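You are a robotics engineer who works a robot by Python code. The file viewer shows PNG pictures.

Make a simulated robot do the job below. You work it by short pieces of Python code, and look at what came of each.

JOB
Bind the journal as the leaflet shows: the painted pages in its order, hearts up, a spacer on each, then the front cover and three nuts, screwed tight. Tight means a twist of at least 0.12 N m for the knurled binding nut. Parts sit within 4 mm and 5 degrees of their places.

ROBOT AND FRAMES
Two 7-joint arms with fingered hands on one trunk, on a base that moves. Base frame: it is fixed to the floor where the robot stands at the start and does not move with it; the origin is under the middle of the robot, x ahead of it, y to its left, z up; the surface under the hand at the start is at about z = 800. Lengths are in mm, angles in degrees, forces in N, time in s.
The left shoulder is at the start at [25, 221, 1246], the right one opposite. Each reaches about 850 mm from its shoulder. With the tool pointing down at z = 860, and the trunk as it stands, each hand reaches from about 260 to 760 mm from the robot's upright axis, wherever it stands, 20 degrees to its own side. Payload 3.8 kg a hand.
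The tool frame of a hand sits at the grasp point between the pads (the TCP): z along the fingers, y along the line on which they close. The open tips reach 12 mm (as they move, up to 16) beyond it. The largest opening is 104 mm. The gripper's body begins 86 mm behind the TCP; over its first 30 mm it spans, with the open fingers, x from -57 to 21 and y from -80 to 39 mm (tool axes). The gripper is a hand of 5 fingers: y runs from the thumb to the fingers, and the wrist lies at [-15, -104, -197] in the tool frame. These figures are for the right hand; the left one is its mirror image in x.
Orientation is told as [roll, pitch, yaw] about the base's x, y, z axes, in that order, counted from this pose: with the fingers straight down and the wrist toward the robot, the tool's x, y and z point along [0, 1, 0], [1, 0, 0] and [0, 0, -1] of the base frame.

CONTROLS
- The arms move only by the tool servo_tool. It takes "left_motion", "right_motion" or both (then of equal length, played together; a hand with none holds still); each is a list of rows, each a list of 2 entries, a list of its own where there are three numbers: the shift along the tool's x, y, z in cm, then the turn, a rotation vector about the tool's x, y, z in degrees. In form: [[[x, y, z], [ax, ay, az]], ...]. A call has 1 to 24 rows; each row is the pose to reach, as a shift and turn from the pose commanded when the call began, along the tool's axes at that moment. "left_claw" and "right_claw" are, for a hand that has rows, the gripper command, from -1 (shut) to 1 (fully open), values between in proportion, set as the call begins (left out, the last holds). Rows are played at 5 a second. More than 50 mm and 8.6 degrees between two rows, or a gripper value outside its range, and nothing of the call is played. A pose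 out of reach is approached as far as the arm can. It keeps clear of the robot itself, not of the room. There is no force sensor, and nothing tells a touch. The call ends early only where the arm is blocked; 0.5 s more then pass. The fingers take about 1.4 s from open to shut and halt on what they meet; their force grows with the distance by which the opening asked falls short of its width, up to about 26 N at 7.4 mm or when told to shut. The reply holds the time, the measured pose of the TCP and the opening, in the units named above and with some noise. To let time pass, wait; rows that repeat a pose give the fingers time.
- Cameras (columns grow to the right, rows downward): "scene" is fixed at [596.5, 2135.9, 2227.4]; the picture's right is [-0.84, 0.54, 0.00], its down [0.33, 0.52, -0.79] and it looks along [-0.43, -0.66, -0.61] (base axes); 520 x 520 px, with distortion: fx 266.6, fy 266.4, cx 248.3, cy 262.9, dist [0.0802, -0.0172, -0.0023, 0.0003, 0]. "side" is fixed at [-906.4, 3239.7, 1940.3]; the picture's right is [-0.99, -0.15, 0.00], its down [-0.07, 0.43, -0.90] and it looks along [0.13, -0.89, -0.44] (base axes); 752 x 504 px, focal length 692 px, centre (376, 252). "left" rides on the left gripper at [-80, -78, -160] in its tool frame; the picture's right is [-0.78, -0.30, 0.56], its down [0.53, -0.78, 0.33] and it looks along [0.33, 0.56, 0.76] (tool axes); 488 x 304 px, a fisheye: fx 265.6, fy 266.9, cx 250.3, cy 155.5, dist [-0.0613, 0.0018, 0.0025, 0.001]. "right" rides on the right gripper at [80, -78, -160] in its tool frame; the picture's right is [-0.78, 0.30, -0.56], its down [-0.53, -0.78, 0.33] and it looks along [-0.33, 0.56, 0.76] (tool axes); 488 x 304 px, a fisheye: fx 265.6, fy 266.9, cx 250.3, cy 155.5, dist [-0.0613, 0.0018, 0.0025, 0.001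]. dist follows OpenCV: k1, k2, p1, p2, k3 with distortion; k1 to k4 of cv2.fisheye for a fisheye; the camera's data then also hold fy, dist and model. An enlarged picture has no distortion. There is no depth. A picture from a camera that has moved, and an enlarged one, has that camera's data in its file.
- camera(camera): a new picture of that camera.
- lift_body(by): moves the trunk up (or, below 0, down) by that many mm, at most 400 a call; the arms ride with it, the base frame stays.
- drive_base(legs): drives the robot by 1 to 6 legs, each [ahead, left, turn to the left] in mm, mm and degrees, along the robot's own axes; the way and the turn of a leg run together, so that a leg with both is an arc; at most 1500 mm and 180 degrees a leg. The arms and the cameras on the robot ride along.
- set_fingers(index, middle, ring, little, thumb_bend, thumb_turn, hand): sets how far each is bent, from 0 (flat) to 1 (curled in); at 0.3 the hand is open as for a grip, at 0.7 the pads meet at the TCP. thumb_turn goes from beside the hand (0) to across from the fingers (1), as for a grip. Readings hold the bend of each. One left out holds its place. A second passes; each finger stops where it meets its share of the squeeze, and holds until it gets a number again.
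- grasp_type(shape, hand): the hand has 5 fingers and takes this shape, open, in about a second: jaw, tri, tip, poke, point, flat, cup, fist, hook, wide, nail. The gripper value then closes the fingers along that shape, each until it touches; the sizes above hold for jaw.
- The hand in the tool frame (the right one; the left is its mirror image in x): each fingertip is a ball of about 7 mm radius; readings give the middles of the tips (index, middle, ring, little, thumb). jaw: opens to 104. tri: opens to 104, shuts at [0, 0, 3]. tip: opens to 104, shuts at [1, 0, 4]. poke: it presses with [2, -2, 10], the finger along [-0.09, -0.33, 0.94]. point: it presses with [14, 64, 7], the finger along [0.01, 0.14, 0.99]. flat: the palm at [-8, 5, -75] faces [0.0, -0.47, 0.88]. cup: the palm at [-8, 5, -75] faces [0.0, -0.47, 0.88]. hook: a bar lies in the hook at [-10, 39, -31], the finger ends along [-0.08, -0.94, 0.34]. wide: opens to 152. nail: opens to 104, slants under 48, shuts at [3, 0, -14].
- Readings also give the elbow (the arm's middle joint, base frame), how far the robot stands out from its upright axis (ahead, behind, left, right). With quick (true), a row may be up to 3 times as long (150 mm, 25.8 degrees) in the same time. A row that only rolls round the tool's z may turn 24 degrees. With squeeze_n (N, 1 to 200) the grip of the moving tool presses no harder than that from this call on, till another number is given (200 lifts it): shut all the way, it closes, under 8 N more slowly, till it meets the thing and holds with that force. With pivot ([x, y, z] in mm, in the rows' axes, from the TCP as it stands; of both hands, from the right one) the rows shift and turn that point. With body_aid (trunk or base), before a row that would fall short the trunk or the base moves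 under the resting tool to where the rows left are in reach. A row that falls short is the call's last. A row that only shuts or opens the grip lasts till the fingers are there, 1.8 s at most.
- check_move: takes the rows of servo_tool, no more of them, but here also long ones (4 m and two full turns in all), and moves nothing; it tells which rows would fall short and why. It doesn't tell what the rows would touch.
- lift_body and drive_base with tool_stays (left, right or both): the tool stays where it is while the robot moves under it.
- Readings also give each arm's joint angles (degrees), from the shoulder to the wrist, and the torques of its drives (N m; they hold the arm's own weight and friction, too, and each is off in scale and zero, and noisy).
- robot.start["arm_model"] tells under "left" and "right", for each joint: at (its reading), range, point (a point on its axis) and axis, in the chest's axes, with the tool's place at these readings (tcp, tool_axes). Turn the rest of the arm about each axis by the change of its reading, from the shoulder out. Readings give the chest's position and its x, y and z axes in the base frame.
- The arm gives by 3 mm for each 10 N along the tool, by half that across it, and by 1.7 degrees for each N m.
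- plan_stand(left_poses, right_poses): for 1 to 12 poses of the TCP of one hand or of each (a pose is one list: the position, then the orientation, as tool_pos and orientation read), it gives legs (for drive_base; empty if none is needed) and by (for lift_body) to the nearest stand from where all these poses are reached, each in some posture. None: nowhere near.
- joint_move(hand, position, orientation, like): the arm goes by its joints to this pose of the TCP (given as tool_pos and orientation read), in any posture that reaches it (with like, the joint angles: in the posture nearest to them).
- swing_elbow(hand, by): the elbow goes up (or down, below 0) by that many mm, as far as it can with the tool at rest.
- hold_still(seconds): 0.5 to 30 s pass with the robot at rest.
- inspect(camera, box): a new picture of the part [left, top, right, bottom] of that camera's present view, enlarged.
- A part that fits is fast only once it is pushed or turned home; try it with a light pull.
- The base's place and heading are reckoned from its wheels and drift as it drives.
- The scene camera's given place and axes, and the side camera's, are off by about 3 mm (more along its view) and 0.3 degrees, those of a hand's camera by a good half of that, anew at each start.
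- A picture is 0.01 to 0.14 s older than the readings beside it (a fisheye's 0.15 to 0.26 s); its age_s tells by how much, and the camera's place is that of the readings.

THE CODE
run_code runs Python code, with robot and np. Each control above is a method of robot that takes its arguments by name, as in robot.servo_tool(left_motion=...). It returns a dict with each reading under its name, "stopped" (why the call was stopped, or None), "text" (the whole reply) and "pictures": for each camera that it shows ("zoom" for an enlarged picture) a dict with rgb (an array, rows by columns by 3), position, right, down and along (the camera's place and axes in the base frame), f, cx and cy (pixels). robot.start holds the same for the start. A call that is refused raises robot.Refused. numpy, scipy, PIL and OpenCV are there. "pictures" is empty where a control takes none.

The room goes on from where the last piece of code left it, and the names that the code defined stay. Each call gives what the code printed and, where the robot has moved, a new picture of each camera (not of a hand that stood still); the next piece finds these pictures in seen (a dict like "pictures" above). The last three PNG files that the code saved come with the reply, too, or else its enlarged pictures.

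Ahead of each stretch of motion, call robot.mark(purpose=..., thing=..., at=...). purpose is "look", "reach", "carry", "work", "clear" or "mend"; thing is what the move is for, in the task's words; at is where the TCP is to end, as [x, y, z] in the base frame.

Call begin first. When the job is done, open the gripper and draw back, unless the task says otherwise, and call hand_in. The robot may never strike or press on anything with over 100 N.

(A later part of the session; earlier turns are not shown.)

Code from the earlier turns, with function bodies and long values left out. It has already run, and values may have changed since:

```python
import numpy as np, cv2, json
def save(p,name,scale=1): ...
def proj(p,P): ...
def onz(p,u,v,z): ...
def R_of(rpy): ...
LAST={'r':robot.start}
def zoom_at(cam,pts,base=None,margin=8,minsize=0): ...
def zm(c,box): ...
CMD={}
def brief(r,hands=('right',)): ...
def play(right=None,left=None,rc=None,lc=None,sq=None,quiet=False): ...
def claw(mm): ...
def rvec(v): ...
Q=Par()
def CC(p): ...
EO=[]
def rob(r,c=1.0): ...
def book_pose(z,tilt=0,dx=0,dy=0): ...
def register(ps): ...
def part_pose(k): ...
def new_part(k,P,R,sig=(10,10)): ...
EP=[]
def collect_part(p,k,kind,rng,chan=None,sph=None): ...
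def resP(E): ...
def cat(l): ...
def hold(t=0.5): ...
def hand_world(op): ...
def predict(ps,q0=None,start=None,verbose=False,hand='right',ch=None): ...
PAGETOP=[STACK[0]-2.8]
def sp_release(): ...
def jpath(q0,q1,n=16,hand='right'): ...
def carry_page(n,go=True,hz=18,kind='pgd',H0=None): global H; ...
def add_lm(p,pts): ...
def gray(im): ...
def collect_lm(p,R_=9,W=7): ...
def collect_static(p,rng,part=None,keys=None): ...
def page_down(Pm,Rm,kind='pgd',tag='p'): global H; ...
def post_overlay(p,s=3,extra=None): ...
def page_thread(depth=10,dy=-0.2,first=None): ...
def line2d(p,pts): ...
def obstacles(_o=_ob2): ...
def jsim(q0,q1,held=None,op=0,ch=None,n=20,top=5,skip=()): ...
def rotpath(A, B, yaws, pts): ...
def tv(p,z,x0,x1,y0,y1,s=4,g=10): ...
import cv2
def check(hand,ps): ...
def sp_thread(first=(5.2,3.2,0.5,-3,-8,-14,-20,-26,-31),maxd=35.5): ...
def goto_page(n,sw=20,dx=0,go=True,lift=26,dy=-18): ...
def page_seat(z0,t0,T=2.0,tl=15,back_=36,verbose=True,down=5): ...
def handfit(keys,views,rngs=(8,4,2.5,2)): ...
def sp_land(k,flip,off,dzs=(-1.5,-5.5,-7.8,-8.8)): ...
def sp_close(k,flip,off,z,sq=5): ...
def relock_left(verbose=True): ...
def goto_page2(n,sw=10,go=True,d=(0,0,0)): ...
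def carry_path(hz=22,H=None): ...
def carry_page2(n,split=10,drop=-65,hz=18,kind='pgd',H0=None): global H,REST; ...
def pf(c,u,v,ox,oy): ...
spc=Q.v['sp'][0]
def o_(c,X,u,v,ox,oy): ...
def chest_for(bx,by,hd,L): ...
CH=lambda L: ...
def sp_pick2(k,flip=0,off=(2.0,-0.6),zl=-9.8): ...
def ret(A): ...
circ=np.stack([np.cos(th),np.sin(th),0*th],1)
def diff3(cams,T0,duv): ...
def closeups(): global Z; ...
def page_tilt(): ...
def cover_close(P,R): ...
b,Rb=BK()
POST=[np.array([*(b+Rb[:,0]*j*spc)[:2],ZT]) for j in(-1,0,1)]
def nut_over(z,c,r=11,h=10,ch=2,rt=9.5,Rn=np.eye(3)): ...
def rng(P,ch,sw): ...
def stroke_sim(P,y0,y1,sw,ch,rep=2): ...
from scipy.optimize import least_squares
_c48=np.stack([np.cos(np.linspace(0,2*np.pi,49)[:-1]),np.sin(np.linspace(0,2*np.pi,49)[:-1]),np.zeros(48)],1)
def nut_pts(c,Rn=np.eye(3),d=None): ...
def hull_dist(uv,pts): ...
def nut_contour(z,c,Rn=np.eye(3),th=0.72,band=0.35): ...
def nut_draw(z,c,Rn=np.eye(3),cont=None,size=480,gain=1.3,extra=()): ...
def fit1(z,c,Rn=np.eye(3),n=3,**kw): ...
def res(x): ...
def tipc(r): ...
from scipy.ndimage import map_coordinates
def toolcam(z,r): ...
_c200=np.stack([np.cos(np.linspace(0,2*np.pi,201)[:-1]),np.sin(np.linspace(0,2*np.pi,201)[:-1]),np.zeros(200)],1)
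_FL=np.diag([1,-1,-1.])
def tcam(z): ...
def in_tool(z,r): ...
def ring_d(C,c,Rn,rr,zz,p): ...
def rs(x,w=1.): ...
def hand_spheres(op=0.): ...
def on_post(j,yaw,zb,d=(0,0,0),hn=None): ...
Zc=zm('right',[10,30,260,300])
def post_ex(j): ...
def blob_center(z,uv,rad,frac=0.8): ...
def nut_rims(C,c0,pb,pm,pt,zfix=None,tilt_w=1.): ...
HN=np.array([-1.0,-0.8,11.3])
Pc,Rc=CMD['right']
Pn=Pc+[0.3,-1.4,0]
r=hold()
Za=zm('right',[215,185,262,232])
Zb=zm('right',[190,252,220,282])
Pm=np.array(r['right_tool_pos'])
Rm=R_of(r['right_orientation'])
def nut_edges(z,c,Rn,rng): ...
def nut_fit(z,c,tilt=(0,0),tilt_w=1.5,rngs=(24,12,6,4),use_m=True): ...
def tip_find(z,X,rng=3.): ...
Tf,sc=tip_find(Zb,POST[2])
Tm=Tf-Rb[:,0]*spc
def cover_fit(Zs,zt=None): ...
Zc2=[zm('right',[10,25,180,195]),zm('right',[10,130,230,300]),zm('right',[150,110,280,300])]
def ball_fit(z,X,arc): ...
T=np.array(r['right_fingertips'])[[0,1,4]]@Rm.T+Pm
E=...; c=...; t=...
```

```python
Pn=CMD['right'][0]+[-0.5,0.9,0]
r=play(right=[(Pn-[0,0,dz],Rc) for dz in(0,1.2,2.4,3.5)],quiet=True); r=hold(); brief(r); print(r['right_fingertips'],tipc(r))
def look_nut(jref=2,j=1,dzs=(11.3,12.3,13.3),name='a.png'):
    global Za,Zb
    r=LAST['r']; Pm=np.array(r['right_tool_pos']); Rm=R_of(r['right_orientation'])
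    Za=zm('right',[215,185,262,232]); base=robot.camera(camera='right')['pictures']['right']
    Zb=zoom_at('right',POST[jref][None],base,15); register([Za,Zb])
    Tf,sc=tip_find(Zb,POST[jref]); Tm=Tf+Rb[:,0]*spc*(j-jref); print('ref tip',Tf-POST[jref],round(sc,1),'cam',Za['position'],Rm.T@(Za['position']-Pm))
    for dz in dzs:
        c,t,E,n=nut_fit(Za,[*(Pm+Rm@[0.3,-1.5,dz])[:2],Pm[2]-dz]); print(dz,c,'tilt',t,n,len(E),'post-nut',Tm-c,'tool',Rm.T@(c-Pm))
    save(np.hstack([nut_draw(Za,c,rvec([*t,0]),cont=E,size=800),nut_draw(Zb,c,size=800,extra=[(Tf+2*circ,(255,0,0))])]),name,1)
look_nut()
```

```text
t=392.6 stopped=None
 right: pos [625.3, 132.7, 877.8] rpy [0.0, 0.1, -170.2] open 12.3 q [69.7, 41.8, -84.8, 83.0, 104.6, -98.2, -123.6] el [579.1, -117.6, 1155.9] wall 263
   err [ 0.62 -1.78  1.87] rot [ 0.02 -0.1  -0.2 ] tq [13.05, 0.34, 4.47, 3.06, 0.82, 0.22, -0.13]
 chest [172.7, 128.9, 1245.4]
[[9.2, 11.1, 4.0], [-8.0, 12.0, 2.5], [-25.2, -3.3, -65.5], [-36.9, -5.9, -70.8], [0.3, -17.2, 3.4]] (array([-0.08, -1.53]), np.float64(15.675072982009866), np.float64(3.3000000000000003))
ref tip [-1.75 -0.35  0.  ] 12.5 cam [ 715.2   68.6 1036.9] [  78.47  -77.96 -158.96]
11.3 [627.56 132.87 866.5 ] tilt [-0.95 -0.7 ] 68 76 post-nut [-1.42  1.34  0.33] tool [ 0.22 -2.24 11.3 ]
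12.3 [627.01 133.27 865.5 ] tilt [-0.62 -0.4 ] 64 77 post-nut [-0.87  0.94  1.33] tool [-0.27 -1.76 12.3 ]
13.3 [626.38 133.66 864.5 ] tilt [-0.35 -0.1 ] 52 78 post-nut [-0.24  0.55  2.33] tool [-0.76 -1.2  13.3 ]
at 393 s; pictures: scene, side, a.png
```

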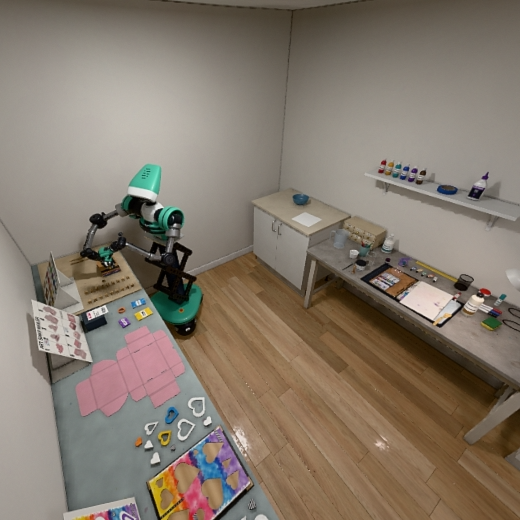

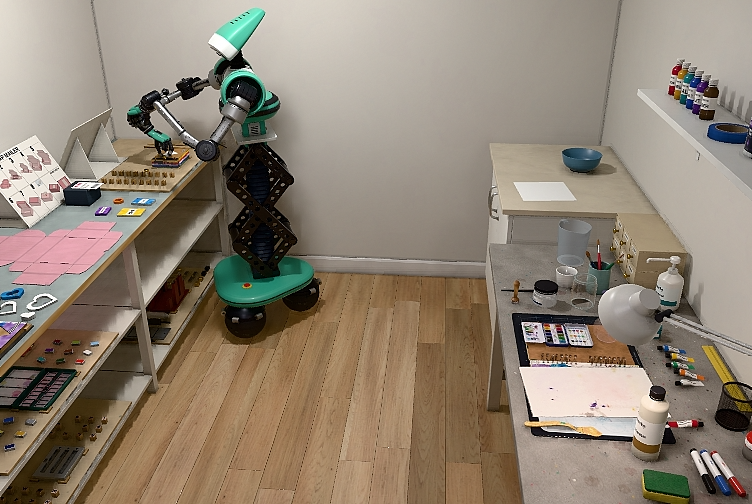

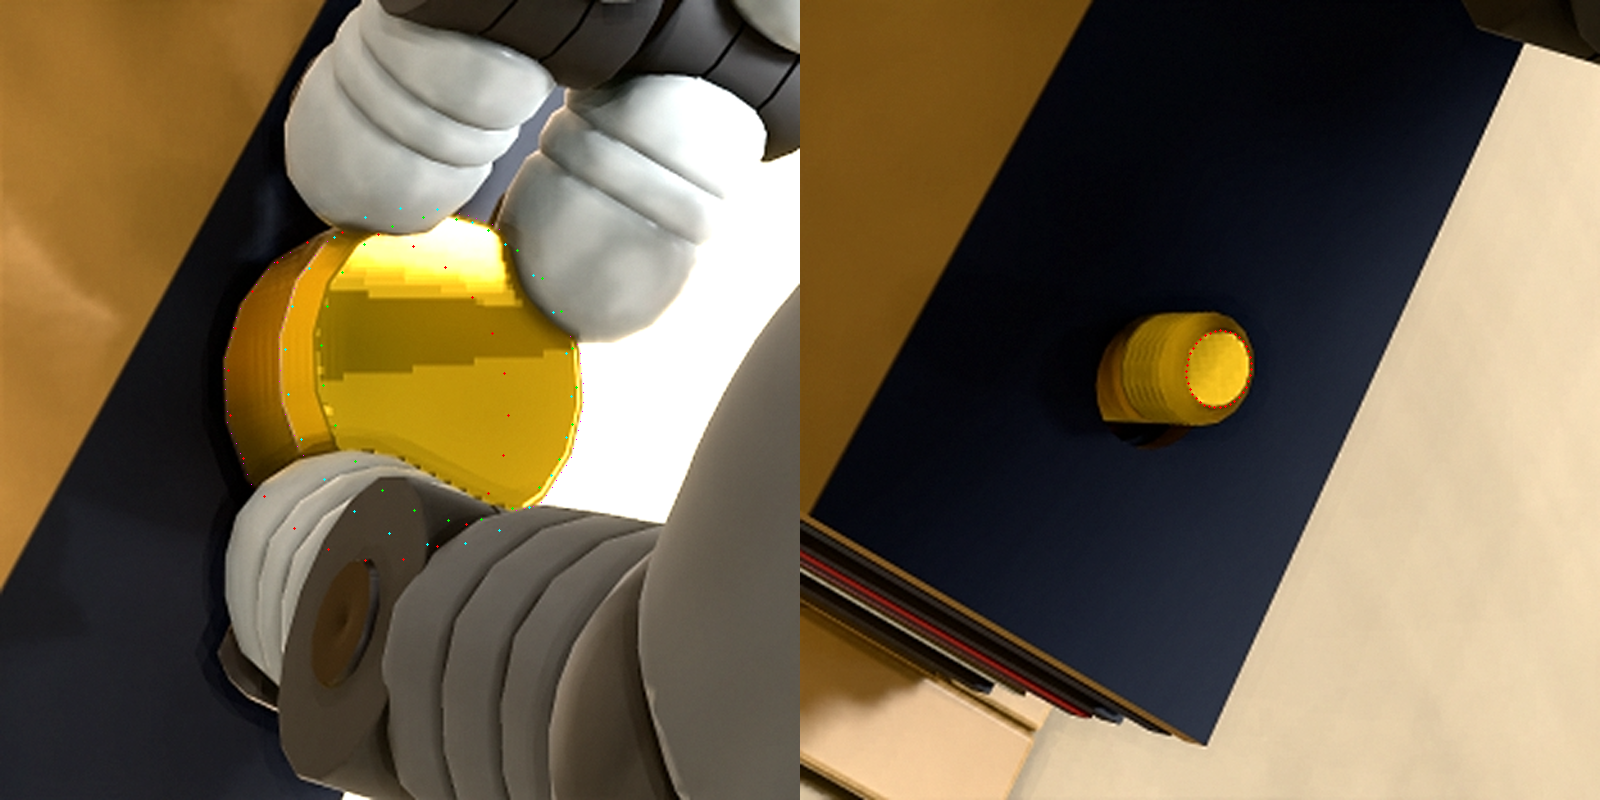

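```python
def axis_hand(j,yaw):
    s=np.clip((yaw-94)/96,0,1); return POST[j][:2]+np.array([-2.3,0.8])*(1-s)+np.array([-1.45,-0.1])*s
def turn_pose(j,yaw,z,hn,d=(0,0)):
    R=R_of([0,0,yaw]); return np.array([*(axis_hand(j,yaw)+d),z])-R@np.array([hn[0],hn[1],0]),R
def turn_rows(j,y0,y1,z0,z1,hn,step=12,d0=(0,0),d1=None,ease=(True,True)):
    d1=d0 if d1 is None else d1; n=int(np.ceil(abs(y1-y0)/step+0.5*sum(ease))); w=np.ones(n)
    if ease[0]: w[0]=.5
    if ease[1]: w[-1]=.5
    s=np.cumsum(w)/w.sum(); return [turn_pose(j,y0+(y1-y0)*t,z0+(z1-z0)*t,hn,np.array(d0)*(1-t)+np.array(d1)*t) for t in s]
hn=(-0.7,-1.3)
robot.mark(purpose='work',thing='binding nut',at=[*map(float,POST[1][:2]),874.])
ps=turn_rows(1,190,85,875.9,875.3,hn); print(len(ps),ps[0][0],CMD['right'][0]); predict(ps)
try: r=play(right=ps)
except robot.Refused as e:
    print('refused',e); ps=turn_rows(1,190,85,875.9,875.3,hn,step=8.3); r=play(right=ps)
r=hold(); brief(r); print(r['right_fingertips'],tipc(r))
look_nut(jref=0); save(zm('left',[365,150,415,200]),'b.png',1.6)
```

```text
10 [625.15 133.72 875.87] [624.68 134.48 875.93]
predict: margin 19 (joint 6, row 1) wall 130 elbow z min 1151 max step 18 end [ 60  72 -83 116  82 -37 -21] [ 508 -255 1182]
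t=395.2 stopped=None
 right: pos [624.5, 137.4, 878.0] rpy [0.1, -0.1, 85.1] open 12.3 q [60.1, 72.4, -83.6, 116.6, 82.6, -36.7, -21.0] el [508.1, -254.2, 1183.9] wall 130
   err [-0.51  0.68  2.7 ] rot [0.11 0.09 0.1 ] tq [8.5, 4.3, 5.25, 2.8, -0.12, 0.63, -0.09]
 chest [174.2, 129.5, 1245.4]
t=395.7 stopped=None
 right: pos [624.5, 137.4, 878.0] rpy [0.1, -0.2, 85.1] open 12.3 q [60.1, 72.4, -83.6, 116.6, 82.6, -36.7, -21.0] el [508.1, -254.2, 1183.9] wall 130
   err [-0.51  0.68  2.7 ] rot [0.21 0.08 0.1 ] tq [9.08, 3.85, 5.32, 2.62, 0.02, 0.5, -0.11]
 chest [174.2, 129.4, 1245.4]
[[9.2, 10.1, 4.0], [-8.0, 12.0, 2.5], [-25.2, -3.3, -65.5], [-36.9, -5.9, -70.8], [0.4, -16.8, 2.8]] (array([-0.79, -1.52]), np.float64(15.324460725516174), np.float64(3.1))
ref tip [-3.3   2.35  0.  ] 11.6 cam [ 537.7   66.2 1037.7] [  80.68  -77.8  -159.83]
11.3 [623.19 135.72 866.7 ] tilt [-0.42  0.13] 63 78 post-nut [1.4  1.19 0.13] tool [ 1.14 -1.82 11.3 ]
12.3 [623.75 136.22 865.7 ] tilt [-0.12 -0.39] 59 77 post-nut [0.84 0.69 1.13] tool [ 0.62 -1.28 12.3 ]
13.3 [624.27 136.69 864.7 ] tilt [ 0.08 -0.72] 55 78 post-nut [0.32 0.22 2.13] tool [ 0.14 -0.77 13.3 ]
at 396 s; pictures: scene, right, side, a.png, b.png
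```

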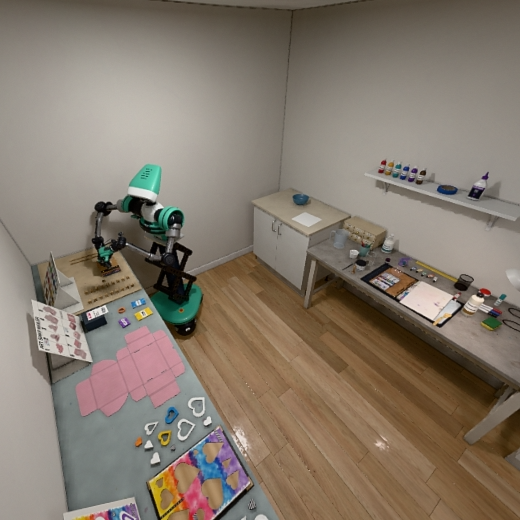

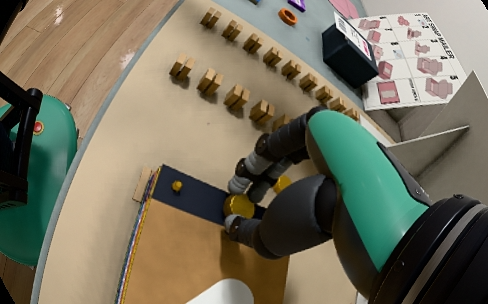

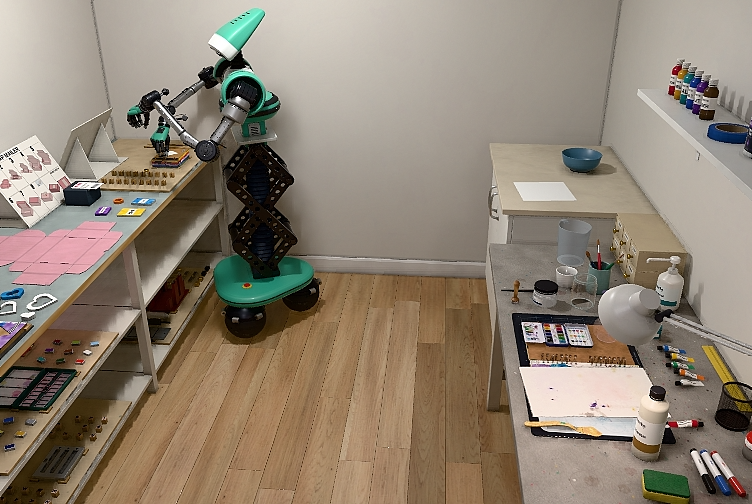

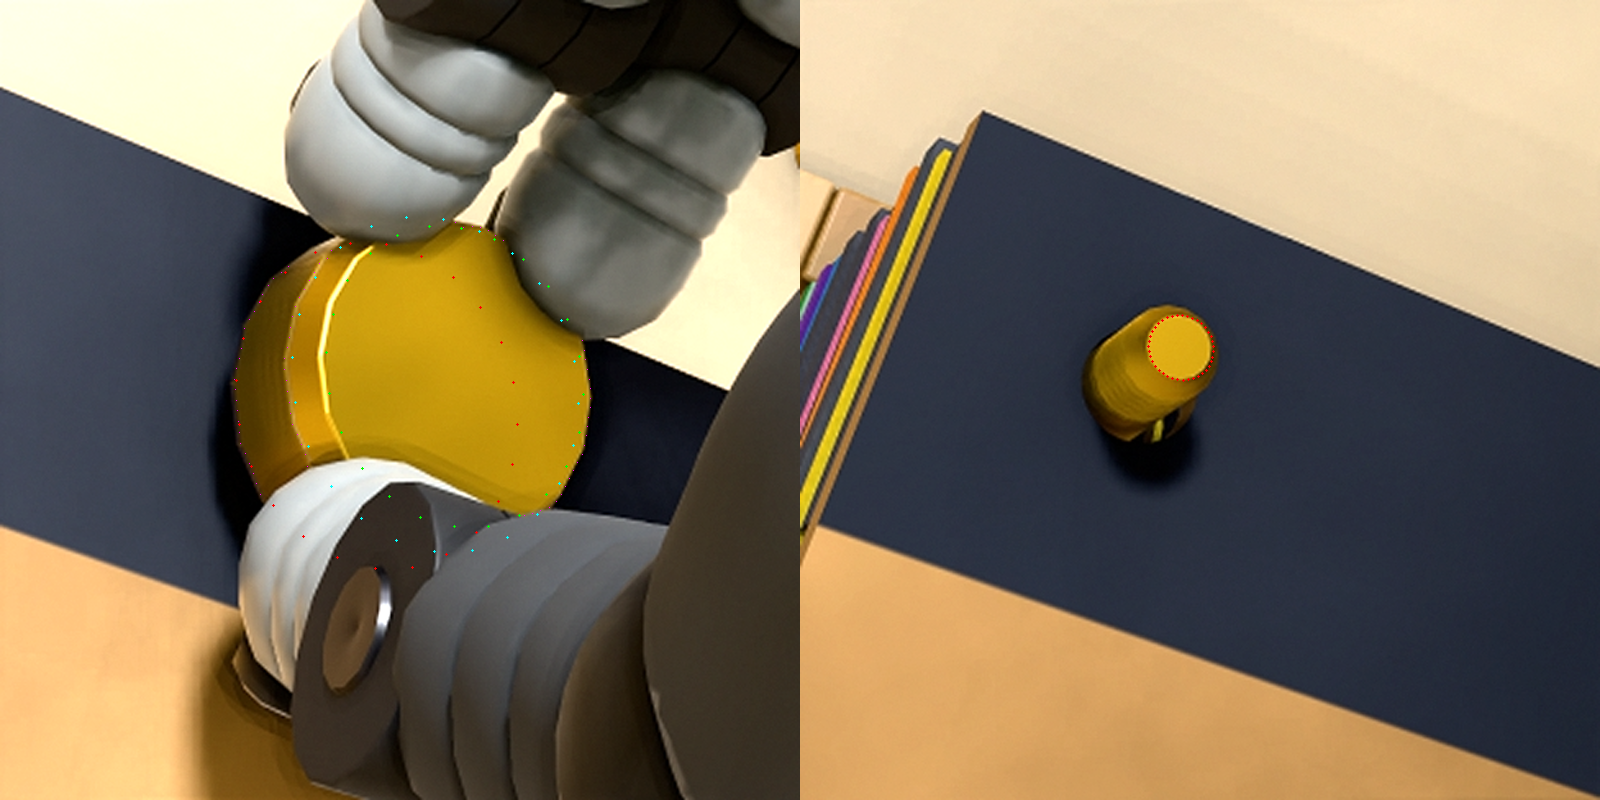

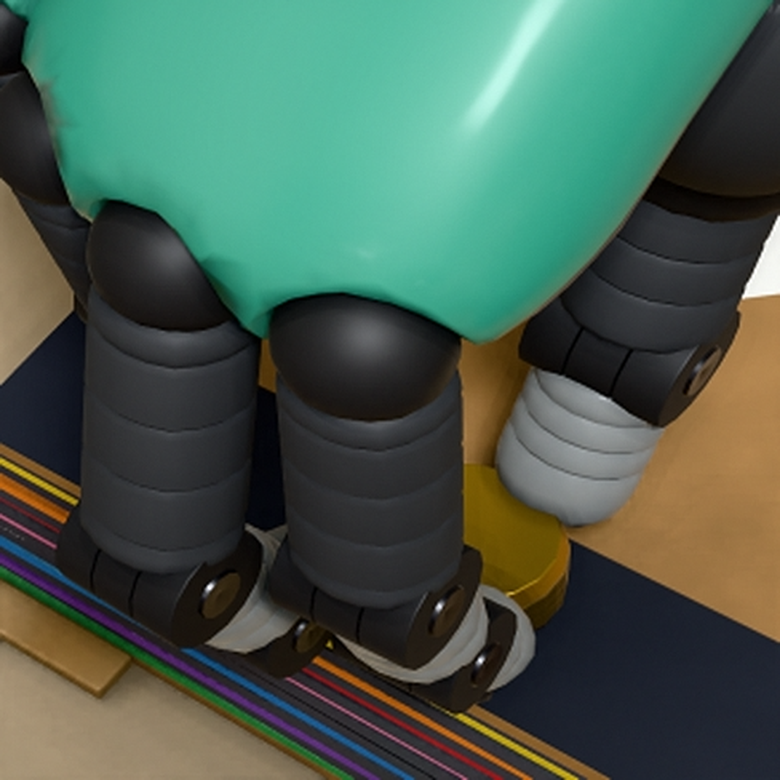

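```python
def facet_phase(z,c,t=(0,0)):
    """yaw of the nut's corners in the base frame, modulo 22.5 degrees"""
    C=CC(z); Rn=rvec([*t,0]); k=z['f']/np.linalg.norm(C['position']-c)/9.; E=nut_edges(z,c,Rn,max(3,5*k)); A=[];D=[];G=[]
    for g,(p,zz) in enumerate(zip(E,(0,6.9,10))):
        for u,v in p:
            X=np.asarray(onz(C,u,v,c[2]+zz)).ravel()-c; A.append(np.arctan2(X[1],X[0])); D.append(np.hypot(X[0],X[1])); G.append(g)
    A,D,G=map(np.array,(A,D,G)); B=np.stack([(G==g)*f for g in range(3) for f in(np.ones_like(A),np.cos(A),np.sin(A))],1); out=[]
    for ph in np.arange(0,22.5,.5):
        a=(np.degrees(A)-ph)%22.5-11.25; y=D-10.8*(np.cos(np.radians(11.25))/np.cos(np.radians(a))); w=np.ones(len(y))
        for it in range(4):
            e=y-B@np.linalg.lstsq(B*w[:,None],y*w,rcond=None)[0]; w=1/np.sqrt(1+(e/.06)**2)
        out.append(np.log1p((e/.06)**2).mean())
    out=np.array(out); return np.arange(0,22.5,.5)[out.argmin()],round(out.min(),2),round(out.max(),2)
c,t,E,n=nut_fit(Za,[624.5,136.9,864.3]); print('phase',facet_phase(Za,c,t))
ps=turn_rows(1,85,-25,875.8,875.6,hn,d0=(-0.4,0.6)); predict(ps)
r=play(right=ps); r=hold(); brief(r); print(r['right_fingertips'],tipc(r))
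look_nut(jref=0,dzs=(12.3,13.3)); Zl=zm('left',[380,165,408,193]); register([Zl]); save(nut_draw(Zl,[*POST[1][:2],864.5],size=800,gain=1.6),'b.png',1)
```

```text
phase (np.float64(16.5), np.float64(0.84), np.float64(1.26))
predict: margin 7 (joint 6, row 11) wall 124 elbow z min 1089 max step 23 end [  46   47  -72  122   21 -108  114] [ 529 -162 1089]
t=398.2 stopped=None
 right: pos [628.0, 137.3, 879.0] rpy [0.2, 0.0, -25.0] open 13.3 q [45.5, 46.9, -71.7, 121.6, 20.7, -107.5, 114.1] el [528.8, -164.4, 1088.6] wall 219
   err [1.33 1.25 3.4 ] rot [ 0.18 -0.08  0.  ] tq [8.47, 2.87, 3.32, 4.38, 0.43, -0.79, -0.08]
 chest [174.2, 130.4, 1247.0]
t=398.7 stopped=None
 right: pos [628.0, 137.2, 878.9] rpy [0.1, 0.1, -25.0] open 13.4 q [45.5, 46.8, -71.7, 121.5, 20.7, -107.7, 114.1] el [528.8, -164.4, 1088.6] wall 219
   err [1.33 1.15 3.3 ] rot [ 0.13  0.05 -0.  ] tq [8.25, 2.35, 2.98, 4.12, 0.27, -0.85, -0.16]
 chest [174.1, 130.4, 1247.0]
[[8.1, 10.8, 3.3], [-10.3, 12.3, 2.7], [-25.2, -3.3, -65.5], [-36.9, -5.9, -70.8], [0.5, -16.1, 2.9]] (array([-2.11, -0.84]), np.float64(15.482569639973637), np.float64(2.966666666666667))
ref tip [0.2 1.6 0. ] 9.2 cam [ 591.4  242.  1036.8] [  79.79  -77.74 -157.63]
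12.3 [627.19 138.48 866.6 ] tilt [1.38 0.97] 41 71 post-nut [ 0.9  -2.32  0.23] tool [ 0.8  -1.25 12.3 ]
13.3 [627.49 137.87 865.6 ] tilt [1.25 0.94] 58 74 post-nut [ 0.6  -1.71  1.23] tool [ 0.37 -0.72 13.3 ]
at 399 s; pictures: scene, right, side, a.png, b.png
```

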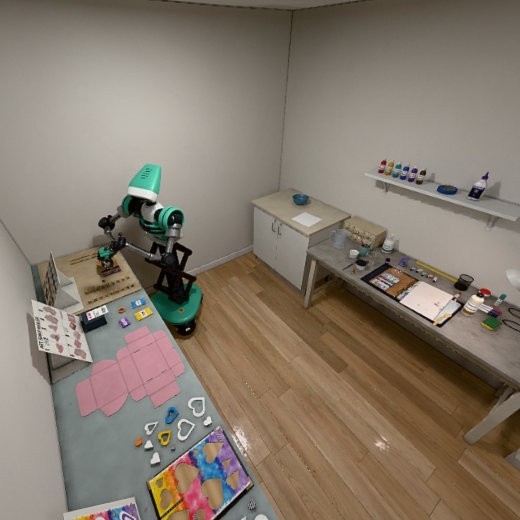

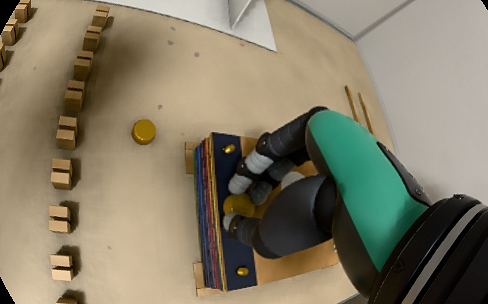

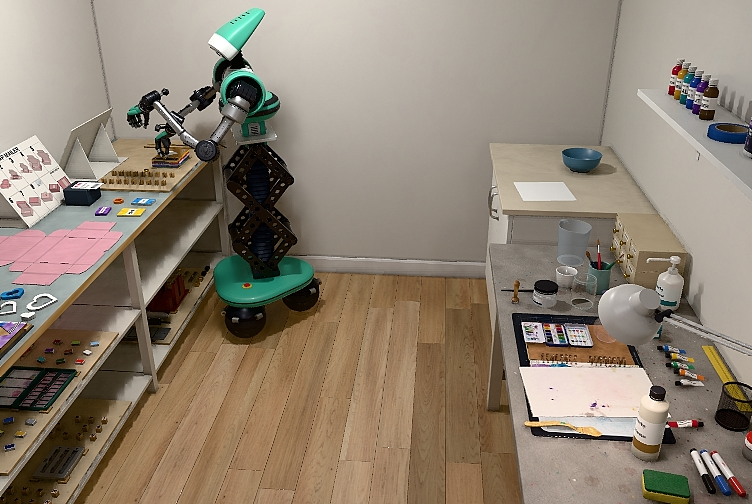

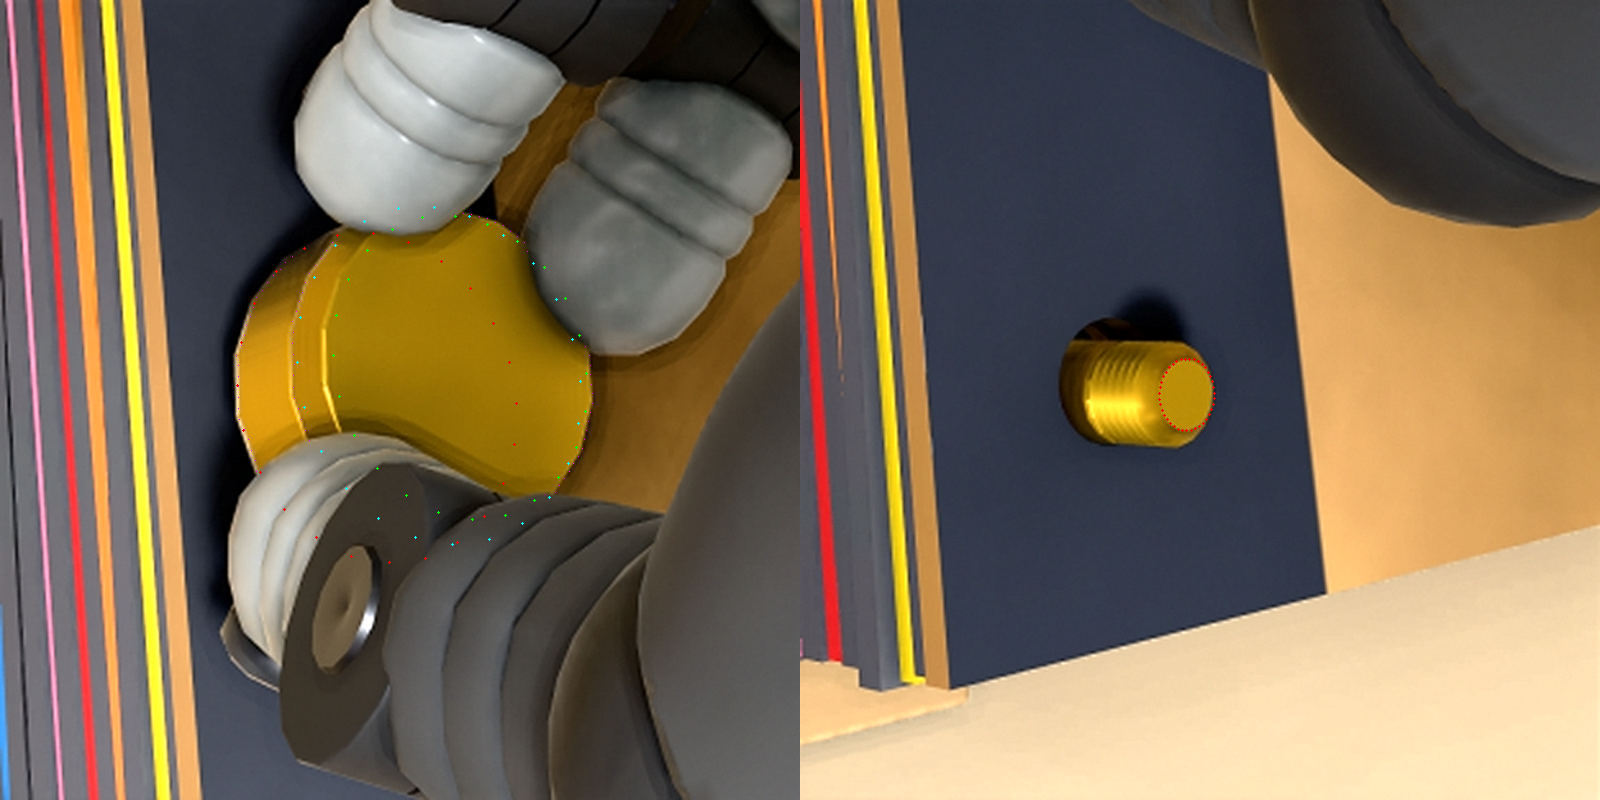

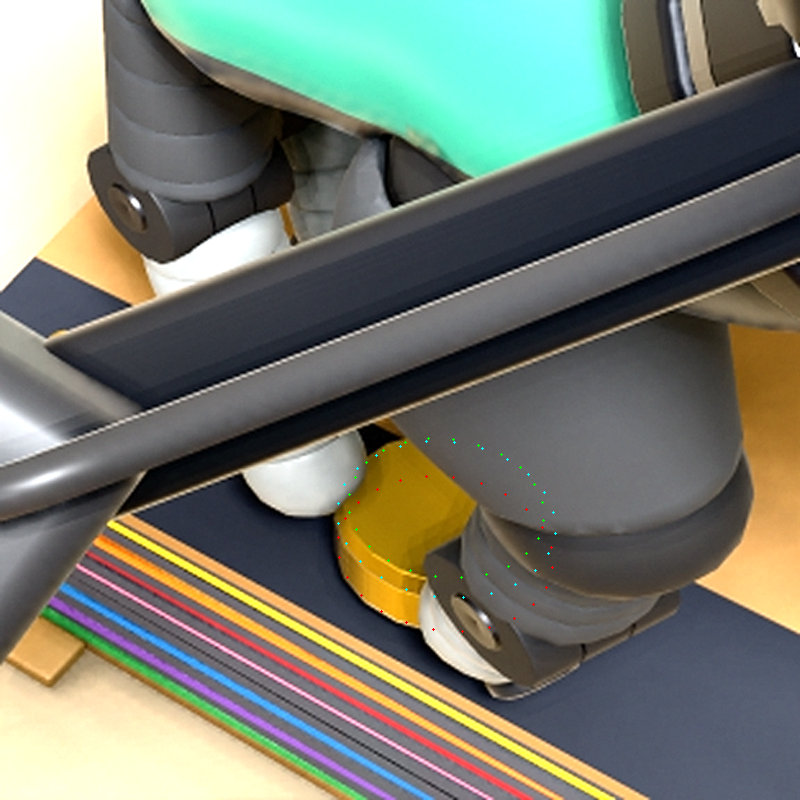

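```python
def nut_z_left(j,z0,off=(0,0),show_=None):
    pl=robot.camera(camera='left')['pictures']['left']; X=np.array([*POST[j][:2],z0+5]); z=zoom_at('left',X[None],pl,13); register([z])
    c,t,E,n=nut_fit(z,[*POST[j][:2],z0],use_m=False,rngs=(40,25,14,10)); C=CC(z); d=c-C['position']; d/=-d[2]
    e=POST[j][:2]+off-c[:2]; s=e@d[:2]/(d[:2]@d[:2]); print(f'left: nut {j} bottom z {z0-s:.2f} side {np.linalg.norm(e-s*d[:2]):.2f} n {n}/{len(E)}')
    if show_: save(nut_draw(z,c,cont=E,size=800,gain=1.6),show_,1)
    return z0-s,z,c
c,t,E,n=nut_fit(Za,[628,136.3,863.3]); print('phase',facet_phase(Za,c,t))
nut_z_left(1,864.3)
def axis_hand(j,yaw):
    return POST[j][:2]+np.array([np.interp(yaw,[-25,85,190],[-0.5,-2.6,-1.45]),np.interp(yaw,[-25,85,190],[1.5,1.4,-0.1])])
r=play(right=[CMD['right']],rc=claw(31),quiet=True); print(r['right_fingertips'],r['right_tool_pos'])
ps=turn_rows(1,-25,190,875.6,874.0,hn,step=21); print(len(ps)); predict(ps)
r=play(right=ps); r=hold(); brief(r); print(r['right_fingertips'])
look_nut(jref=2,dzs=(9,10,11))
```

```text
phase (np.float64(11.5), np.float64(0.69), np.float64(1.17))
left: nut 1 bottom z 864.52 side 0.11 n 27/44
[[9.5, 22.9, 4.2], [-8.6, 22.4, 3.8], [-25.2, -6.3, -56.7], [-35.9, -7.5, -64.2], [0.1, -24.2, 3.1]] [627.5, 135.5, 876.0]
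12
predict: margin 15 (joint 4, row 3) wall 125 elbow z min 1100 max step 40 end [  71   42  -88   83  106  -97 -124] [ 578 -115 1158]
t=403.2 stopped=None
 right: pos [626.5, 133.9, 873.4] rpy [-0.1, -0.1, -169.8] open 30.1 q [73.1, 41.6, -90.4, 82.2, 107.6, -95.9, -125.0] el [580.4, -112.6, 1166.5] wall 268
   err [ 1.22  0.35 -0.6 ] rot [0.08 0.12 0.2 ] tq [15.53, 0.76, 5.49, 2.32, 0.7, -0.55, 0.02]
 chest [174.3, 130.2, 1247.0]
t=403.7 stopped=None
 right: pos [626.6, 133.9, 873.3] rpy [0.2, -0.1, -170.0] open 30.1 q [73.1, 41.5, -90.4, 82.2, 107.6, -95.8, -124.8] el [580.4, -112.6, 1166.5] wall 268
   err [ 1.32  0.35 -0.7 ] rot [-0.21  0.06  0.  ] tq [15.12, 0.52, 5.6, 2.61, 0.71, -0.5, -0.01]
 chest [174.2, 130.1, 1247.0]
[[9.5, 22.9, 4.2], [-8.6, 22.4, 3.8], [-24.8, -6.5, -55.8], [-36.1, -8.4, -61.7], [0.2, -23.1, 3.9]]
ref tip [-2.   1.7  0. ] 9.6 cam [ 716.7   70.2 1034.1] [  78.94  -77.39 -160.66]
9 [625.93 135.53 864.3 ] tilt [0.42 0.11] 63 128 post-nut [-0.03  0.73  2.53] tool [-1.75  0.36  8.99]
10 [625.2  135.66 863.3 ] tilt [-0.29  0.77] 53 120 post-nut [0.69 0.61 3.53] tool [-2.01  1.05  9.99]
11 [625.25 135.78 862.3 ] tilt [-1.52 -1.12] 61 93 post-nut [0.64 0.49 4.53] tool [-2.12  0.99 10.99]
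at 404 s; pictures: scene, right, side, a.png
```

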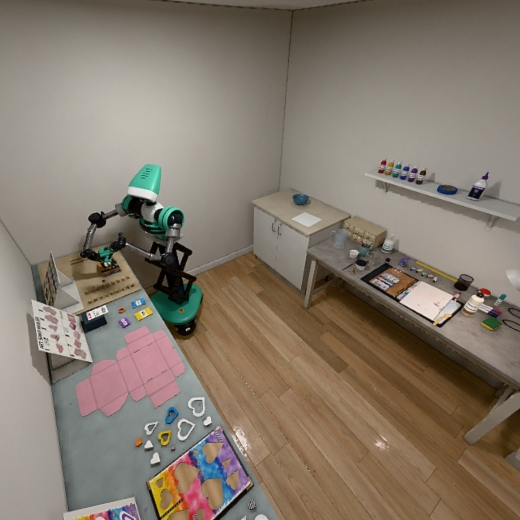

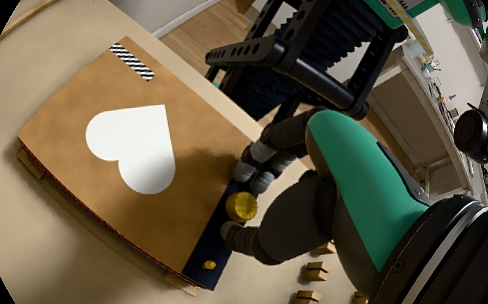

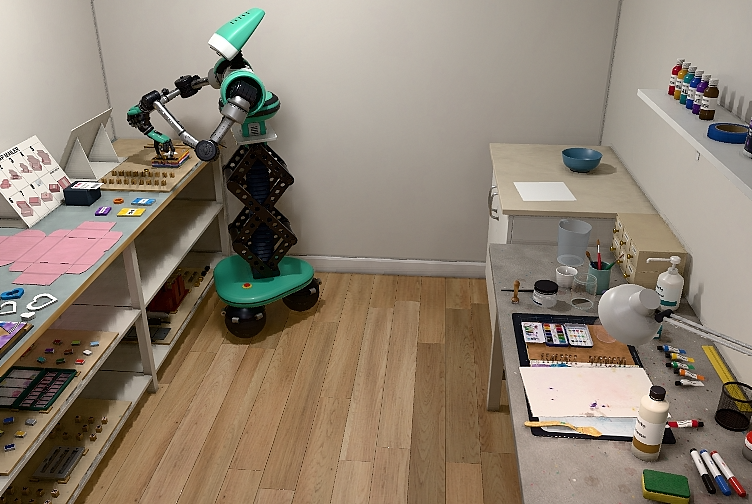

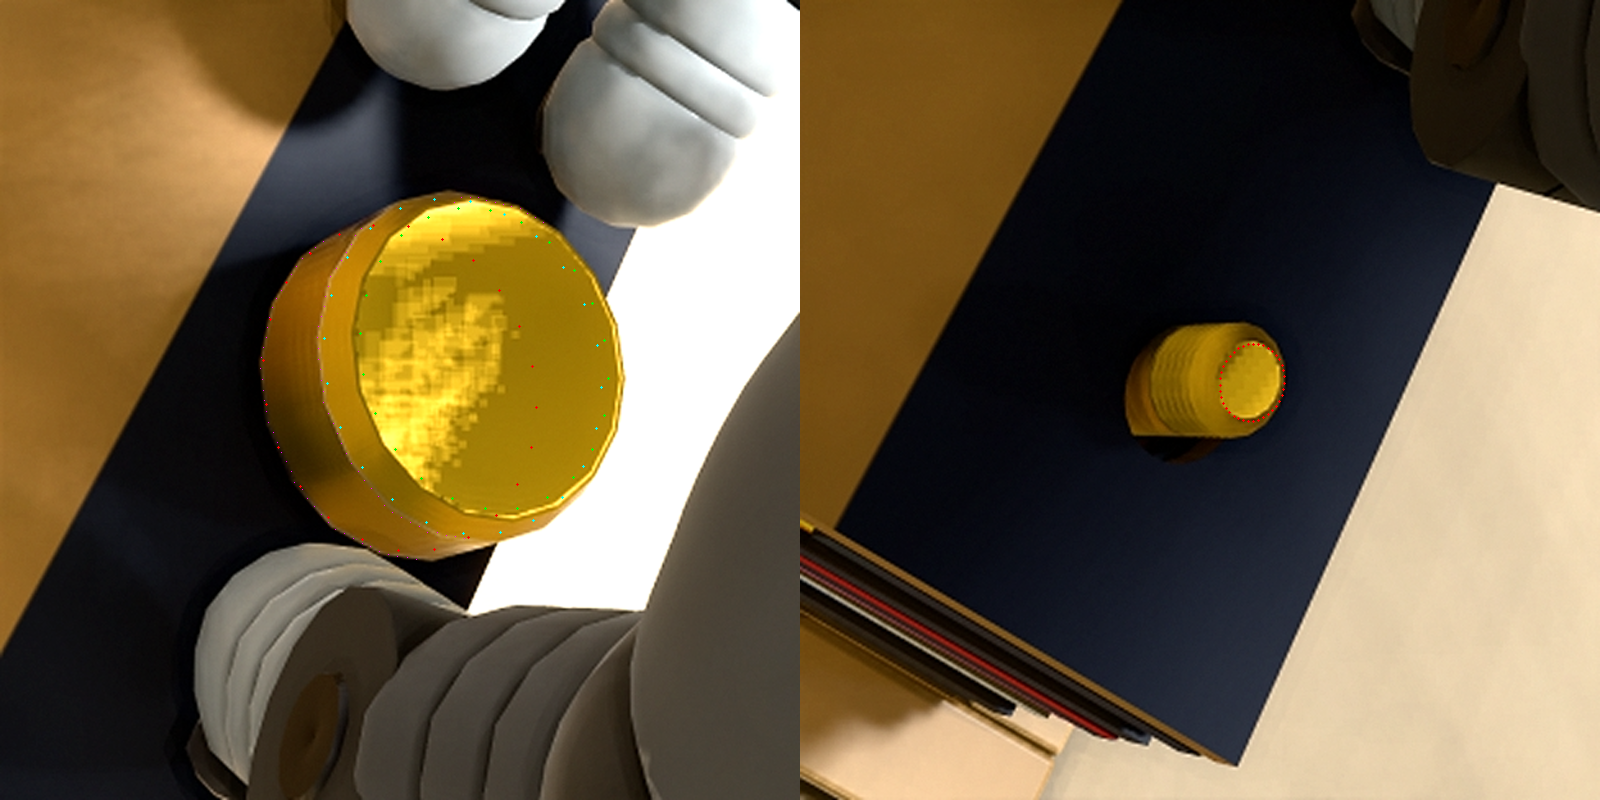

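```python
Pm=np.array(LAST['r']['right_tool_pos'])
for zb in (864,865,866):
    c,t,E,n=nut_fit(Za,[626,135.5,zb]); print(zb,c,t,n,len(E),facet_phase(Za,c,t))
r=play(right=[CMD['right']],rc=-1,sq=12); print(r['right_fingertips'],tipc(r))
Zg=zm('right',[215,185,262,232]); save(Zg,'b.png',1.2)
```

```text
864 [625.69 135.45 864.  ] [-0.28  0.54] 57 126 (np.float64(9.0), np.float64(0.86), np.float64(1.0))
865 [626.37 135.18 865.  ] [ 0.03 -0.26] 76 128 (np.float64(5.0), np.float64(0.82), np.float64(1.06))
866 [626.99 134.73 866.  ] [-0.44 -0.75] 106 128 (np.float64(5.5), np.float64(0.81), np.float64(1.06))
t=405.0 stopped=None
 right: pos [626.2, 133.5, 873.3] rpy [0.2, -0.1, -170.0] open 15.1 q [73.1, 41.6, -90.4, 82.2, 107.6, -95.8, -124.8] el [580.4, -112.6, 1166.5] wall 268
   err [ 0.92 -0.05 -0.7 ] rot [-0.21  0.06  0.  ] tq [15.72, 1.25, 5.9, 2.36, 0.61, -0.24, -0.09]
 chest [174.0, 129.9, 1247.0]
[[9.3, 11.6, 4.9], [-9.4, 12.9, 4.0], [-25.3, -7.2, -56.5], [-36.1, -7.8, -62.8], [-0.7, -17.5, 2.9]] (array([-0.98, -1.14]), np.float64(16.367021116130722), np.float64(3.9333333333333336))
at 405 s; pictures: scene, right, side, b.png
```

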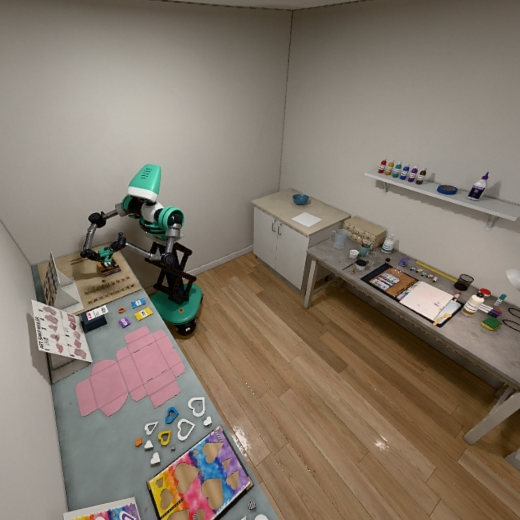

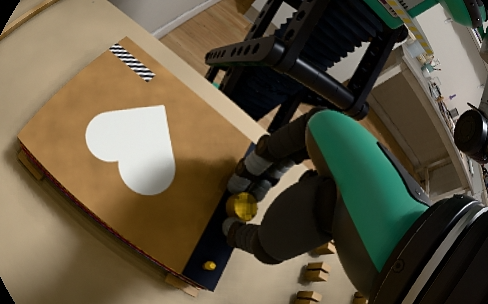

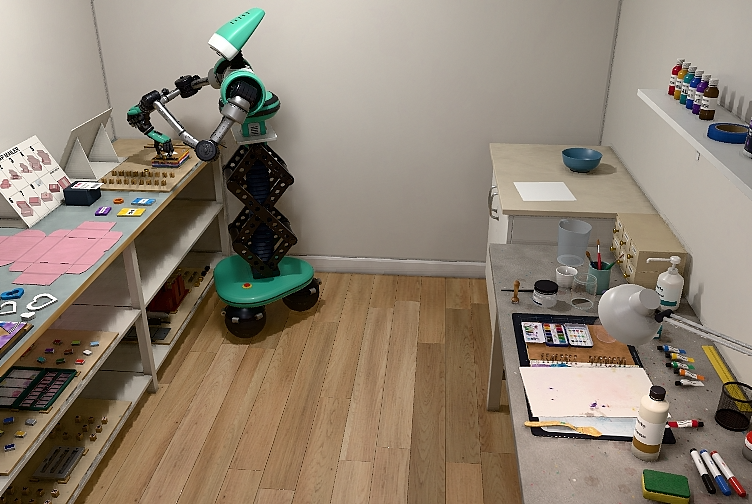

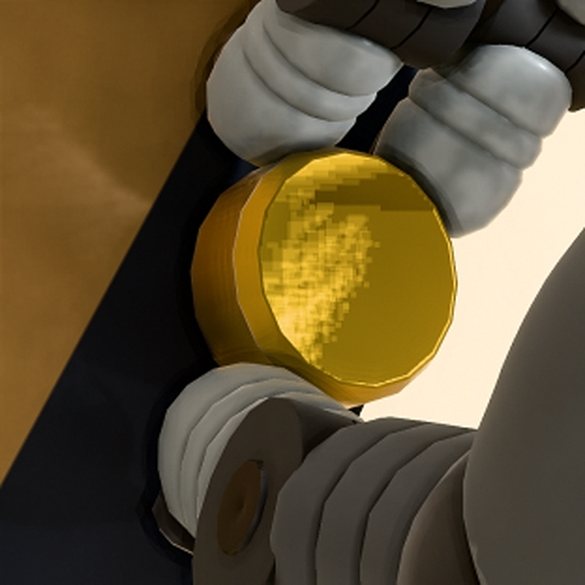

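```python
ps=turn_rows(1,190,-28,874.0,873.5,hn,step=13); print(len(ps)); predict(ps)
r=play(right=ps); r=hold(); brief(r); print(r['right_fingertips'],tipc(r))
look_nut(jref=0,dzs=(8,9,10)); zb,zl_,c=nut_z_left(1,864.0,show_='b.png')
```

```text
18
predict: margin 7 (joint 6, row 18) wall 127 elbow z min 1101 max step 28 end [  51   47  -77  120   24 -108  119] [ 538 -156 1101]
t=409.0 stopped=None
 right: pos [629.3, 135.2, 872.5] rpy [-0.1, 0.1, -28.1] open 15.3 q [50.8, 46.6, -77.1, 119.8, 24.8, -107.7, 119.5] el [541.8, -156.3, 1098.8] wall 226
   err [ 0.43 -0.87 -1.  ] rot [-0.04  0.14 -0.1 ] tq [11.47, 1.87, 4.78, 4.62, -0.35, -0.69, -0.09]
 chest [173.9, 129.1, 1246.7]
t=409.5 stopped=None
 right: pos [629.3, 135.2, 872.4] rpy [-0.2, 0.1, -27.9] open 15.3 q [50.9, 46.6, -77.1, 119.8, 24.8, -107.6, 119.3] el [537.2, -155.5, 1098.5] wall 227
   err [ 0.43 -0.87 -1.1 ] rot [-0.13  0.18  0.1 ] tq [11.6, 2.29, 5.02, 5.02, -0.49, -0.4, -0.08]
 chest [173.9, 129.0, 1246.8]
[[9.3, 10.1, 2.7], [-8.3, 13.2, 3.9], [-26.0, -5.3, -64.8], [-36.6, -6.2, -69.5], [0.1, -17.6, 1.7]] (array([-1.83, -1.58]), np.float64(16.134865903088734), np.float64(2.766666666666666))
ref tip [1.35 2.05 0.  ] 8.4 cam [ 599.9  244.3 1031.6] [  82.11  -77.31 -159.35]
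8 [628.68 137.82 864.4 ] tilt [1.38 1.13] 77 89 post-nut [ 0.56 -1.2   2.43] tool [ 2.05 -1.76  8.  ]
9 [628.93 137.09 863.4 ] tilt [0.75 0.69] 78 89 post-nut [ 0.31 -0.47  3.43] tool [ 1.53 -1.19  9.  ]
10 [629.21 136.38 862.4 ] tilt [0.24 0.54] 65 90 post-nut [0.03 0.23 4.43] tool [ 1.04 -0.61 10.  ]
left: nut 1 bottom z 863.83 side 0.12 n 28/44
at 410 s; pictures: scene, right, side, a.png, b.png
```

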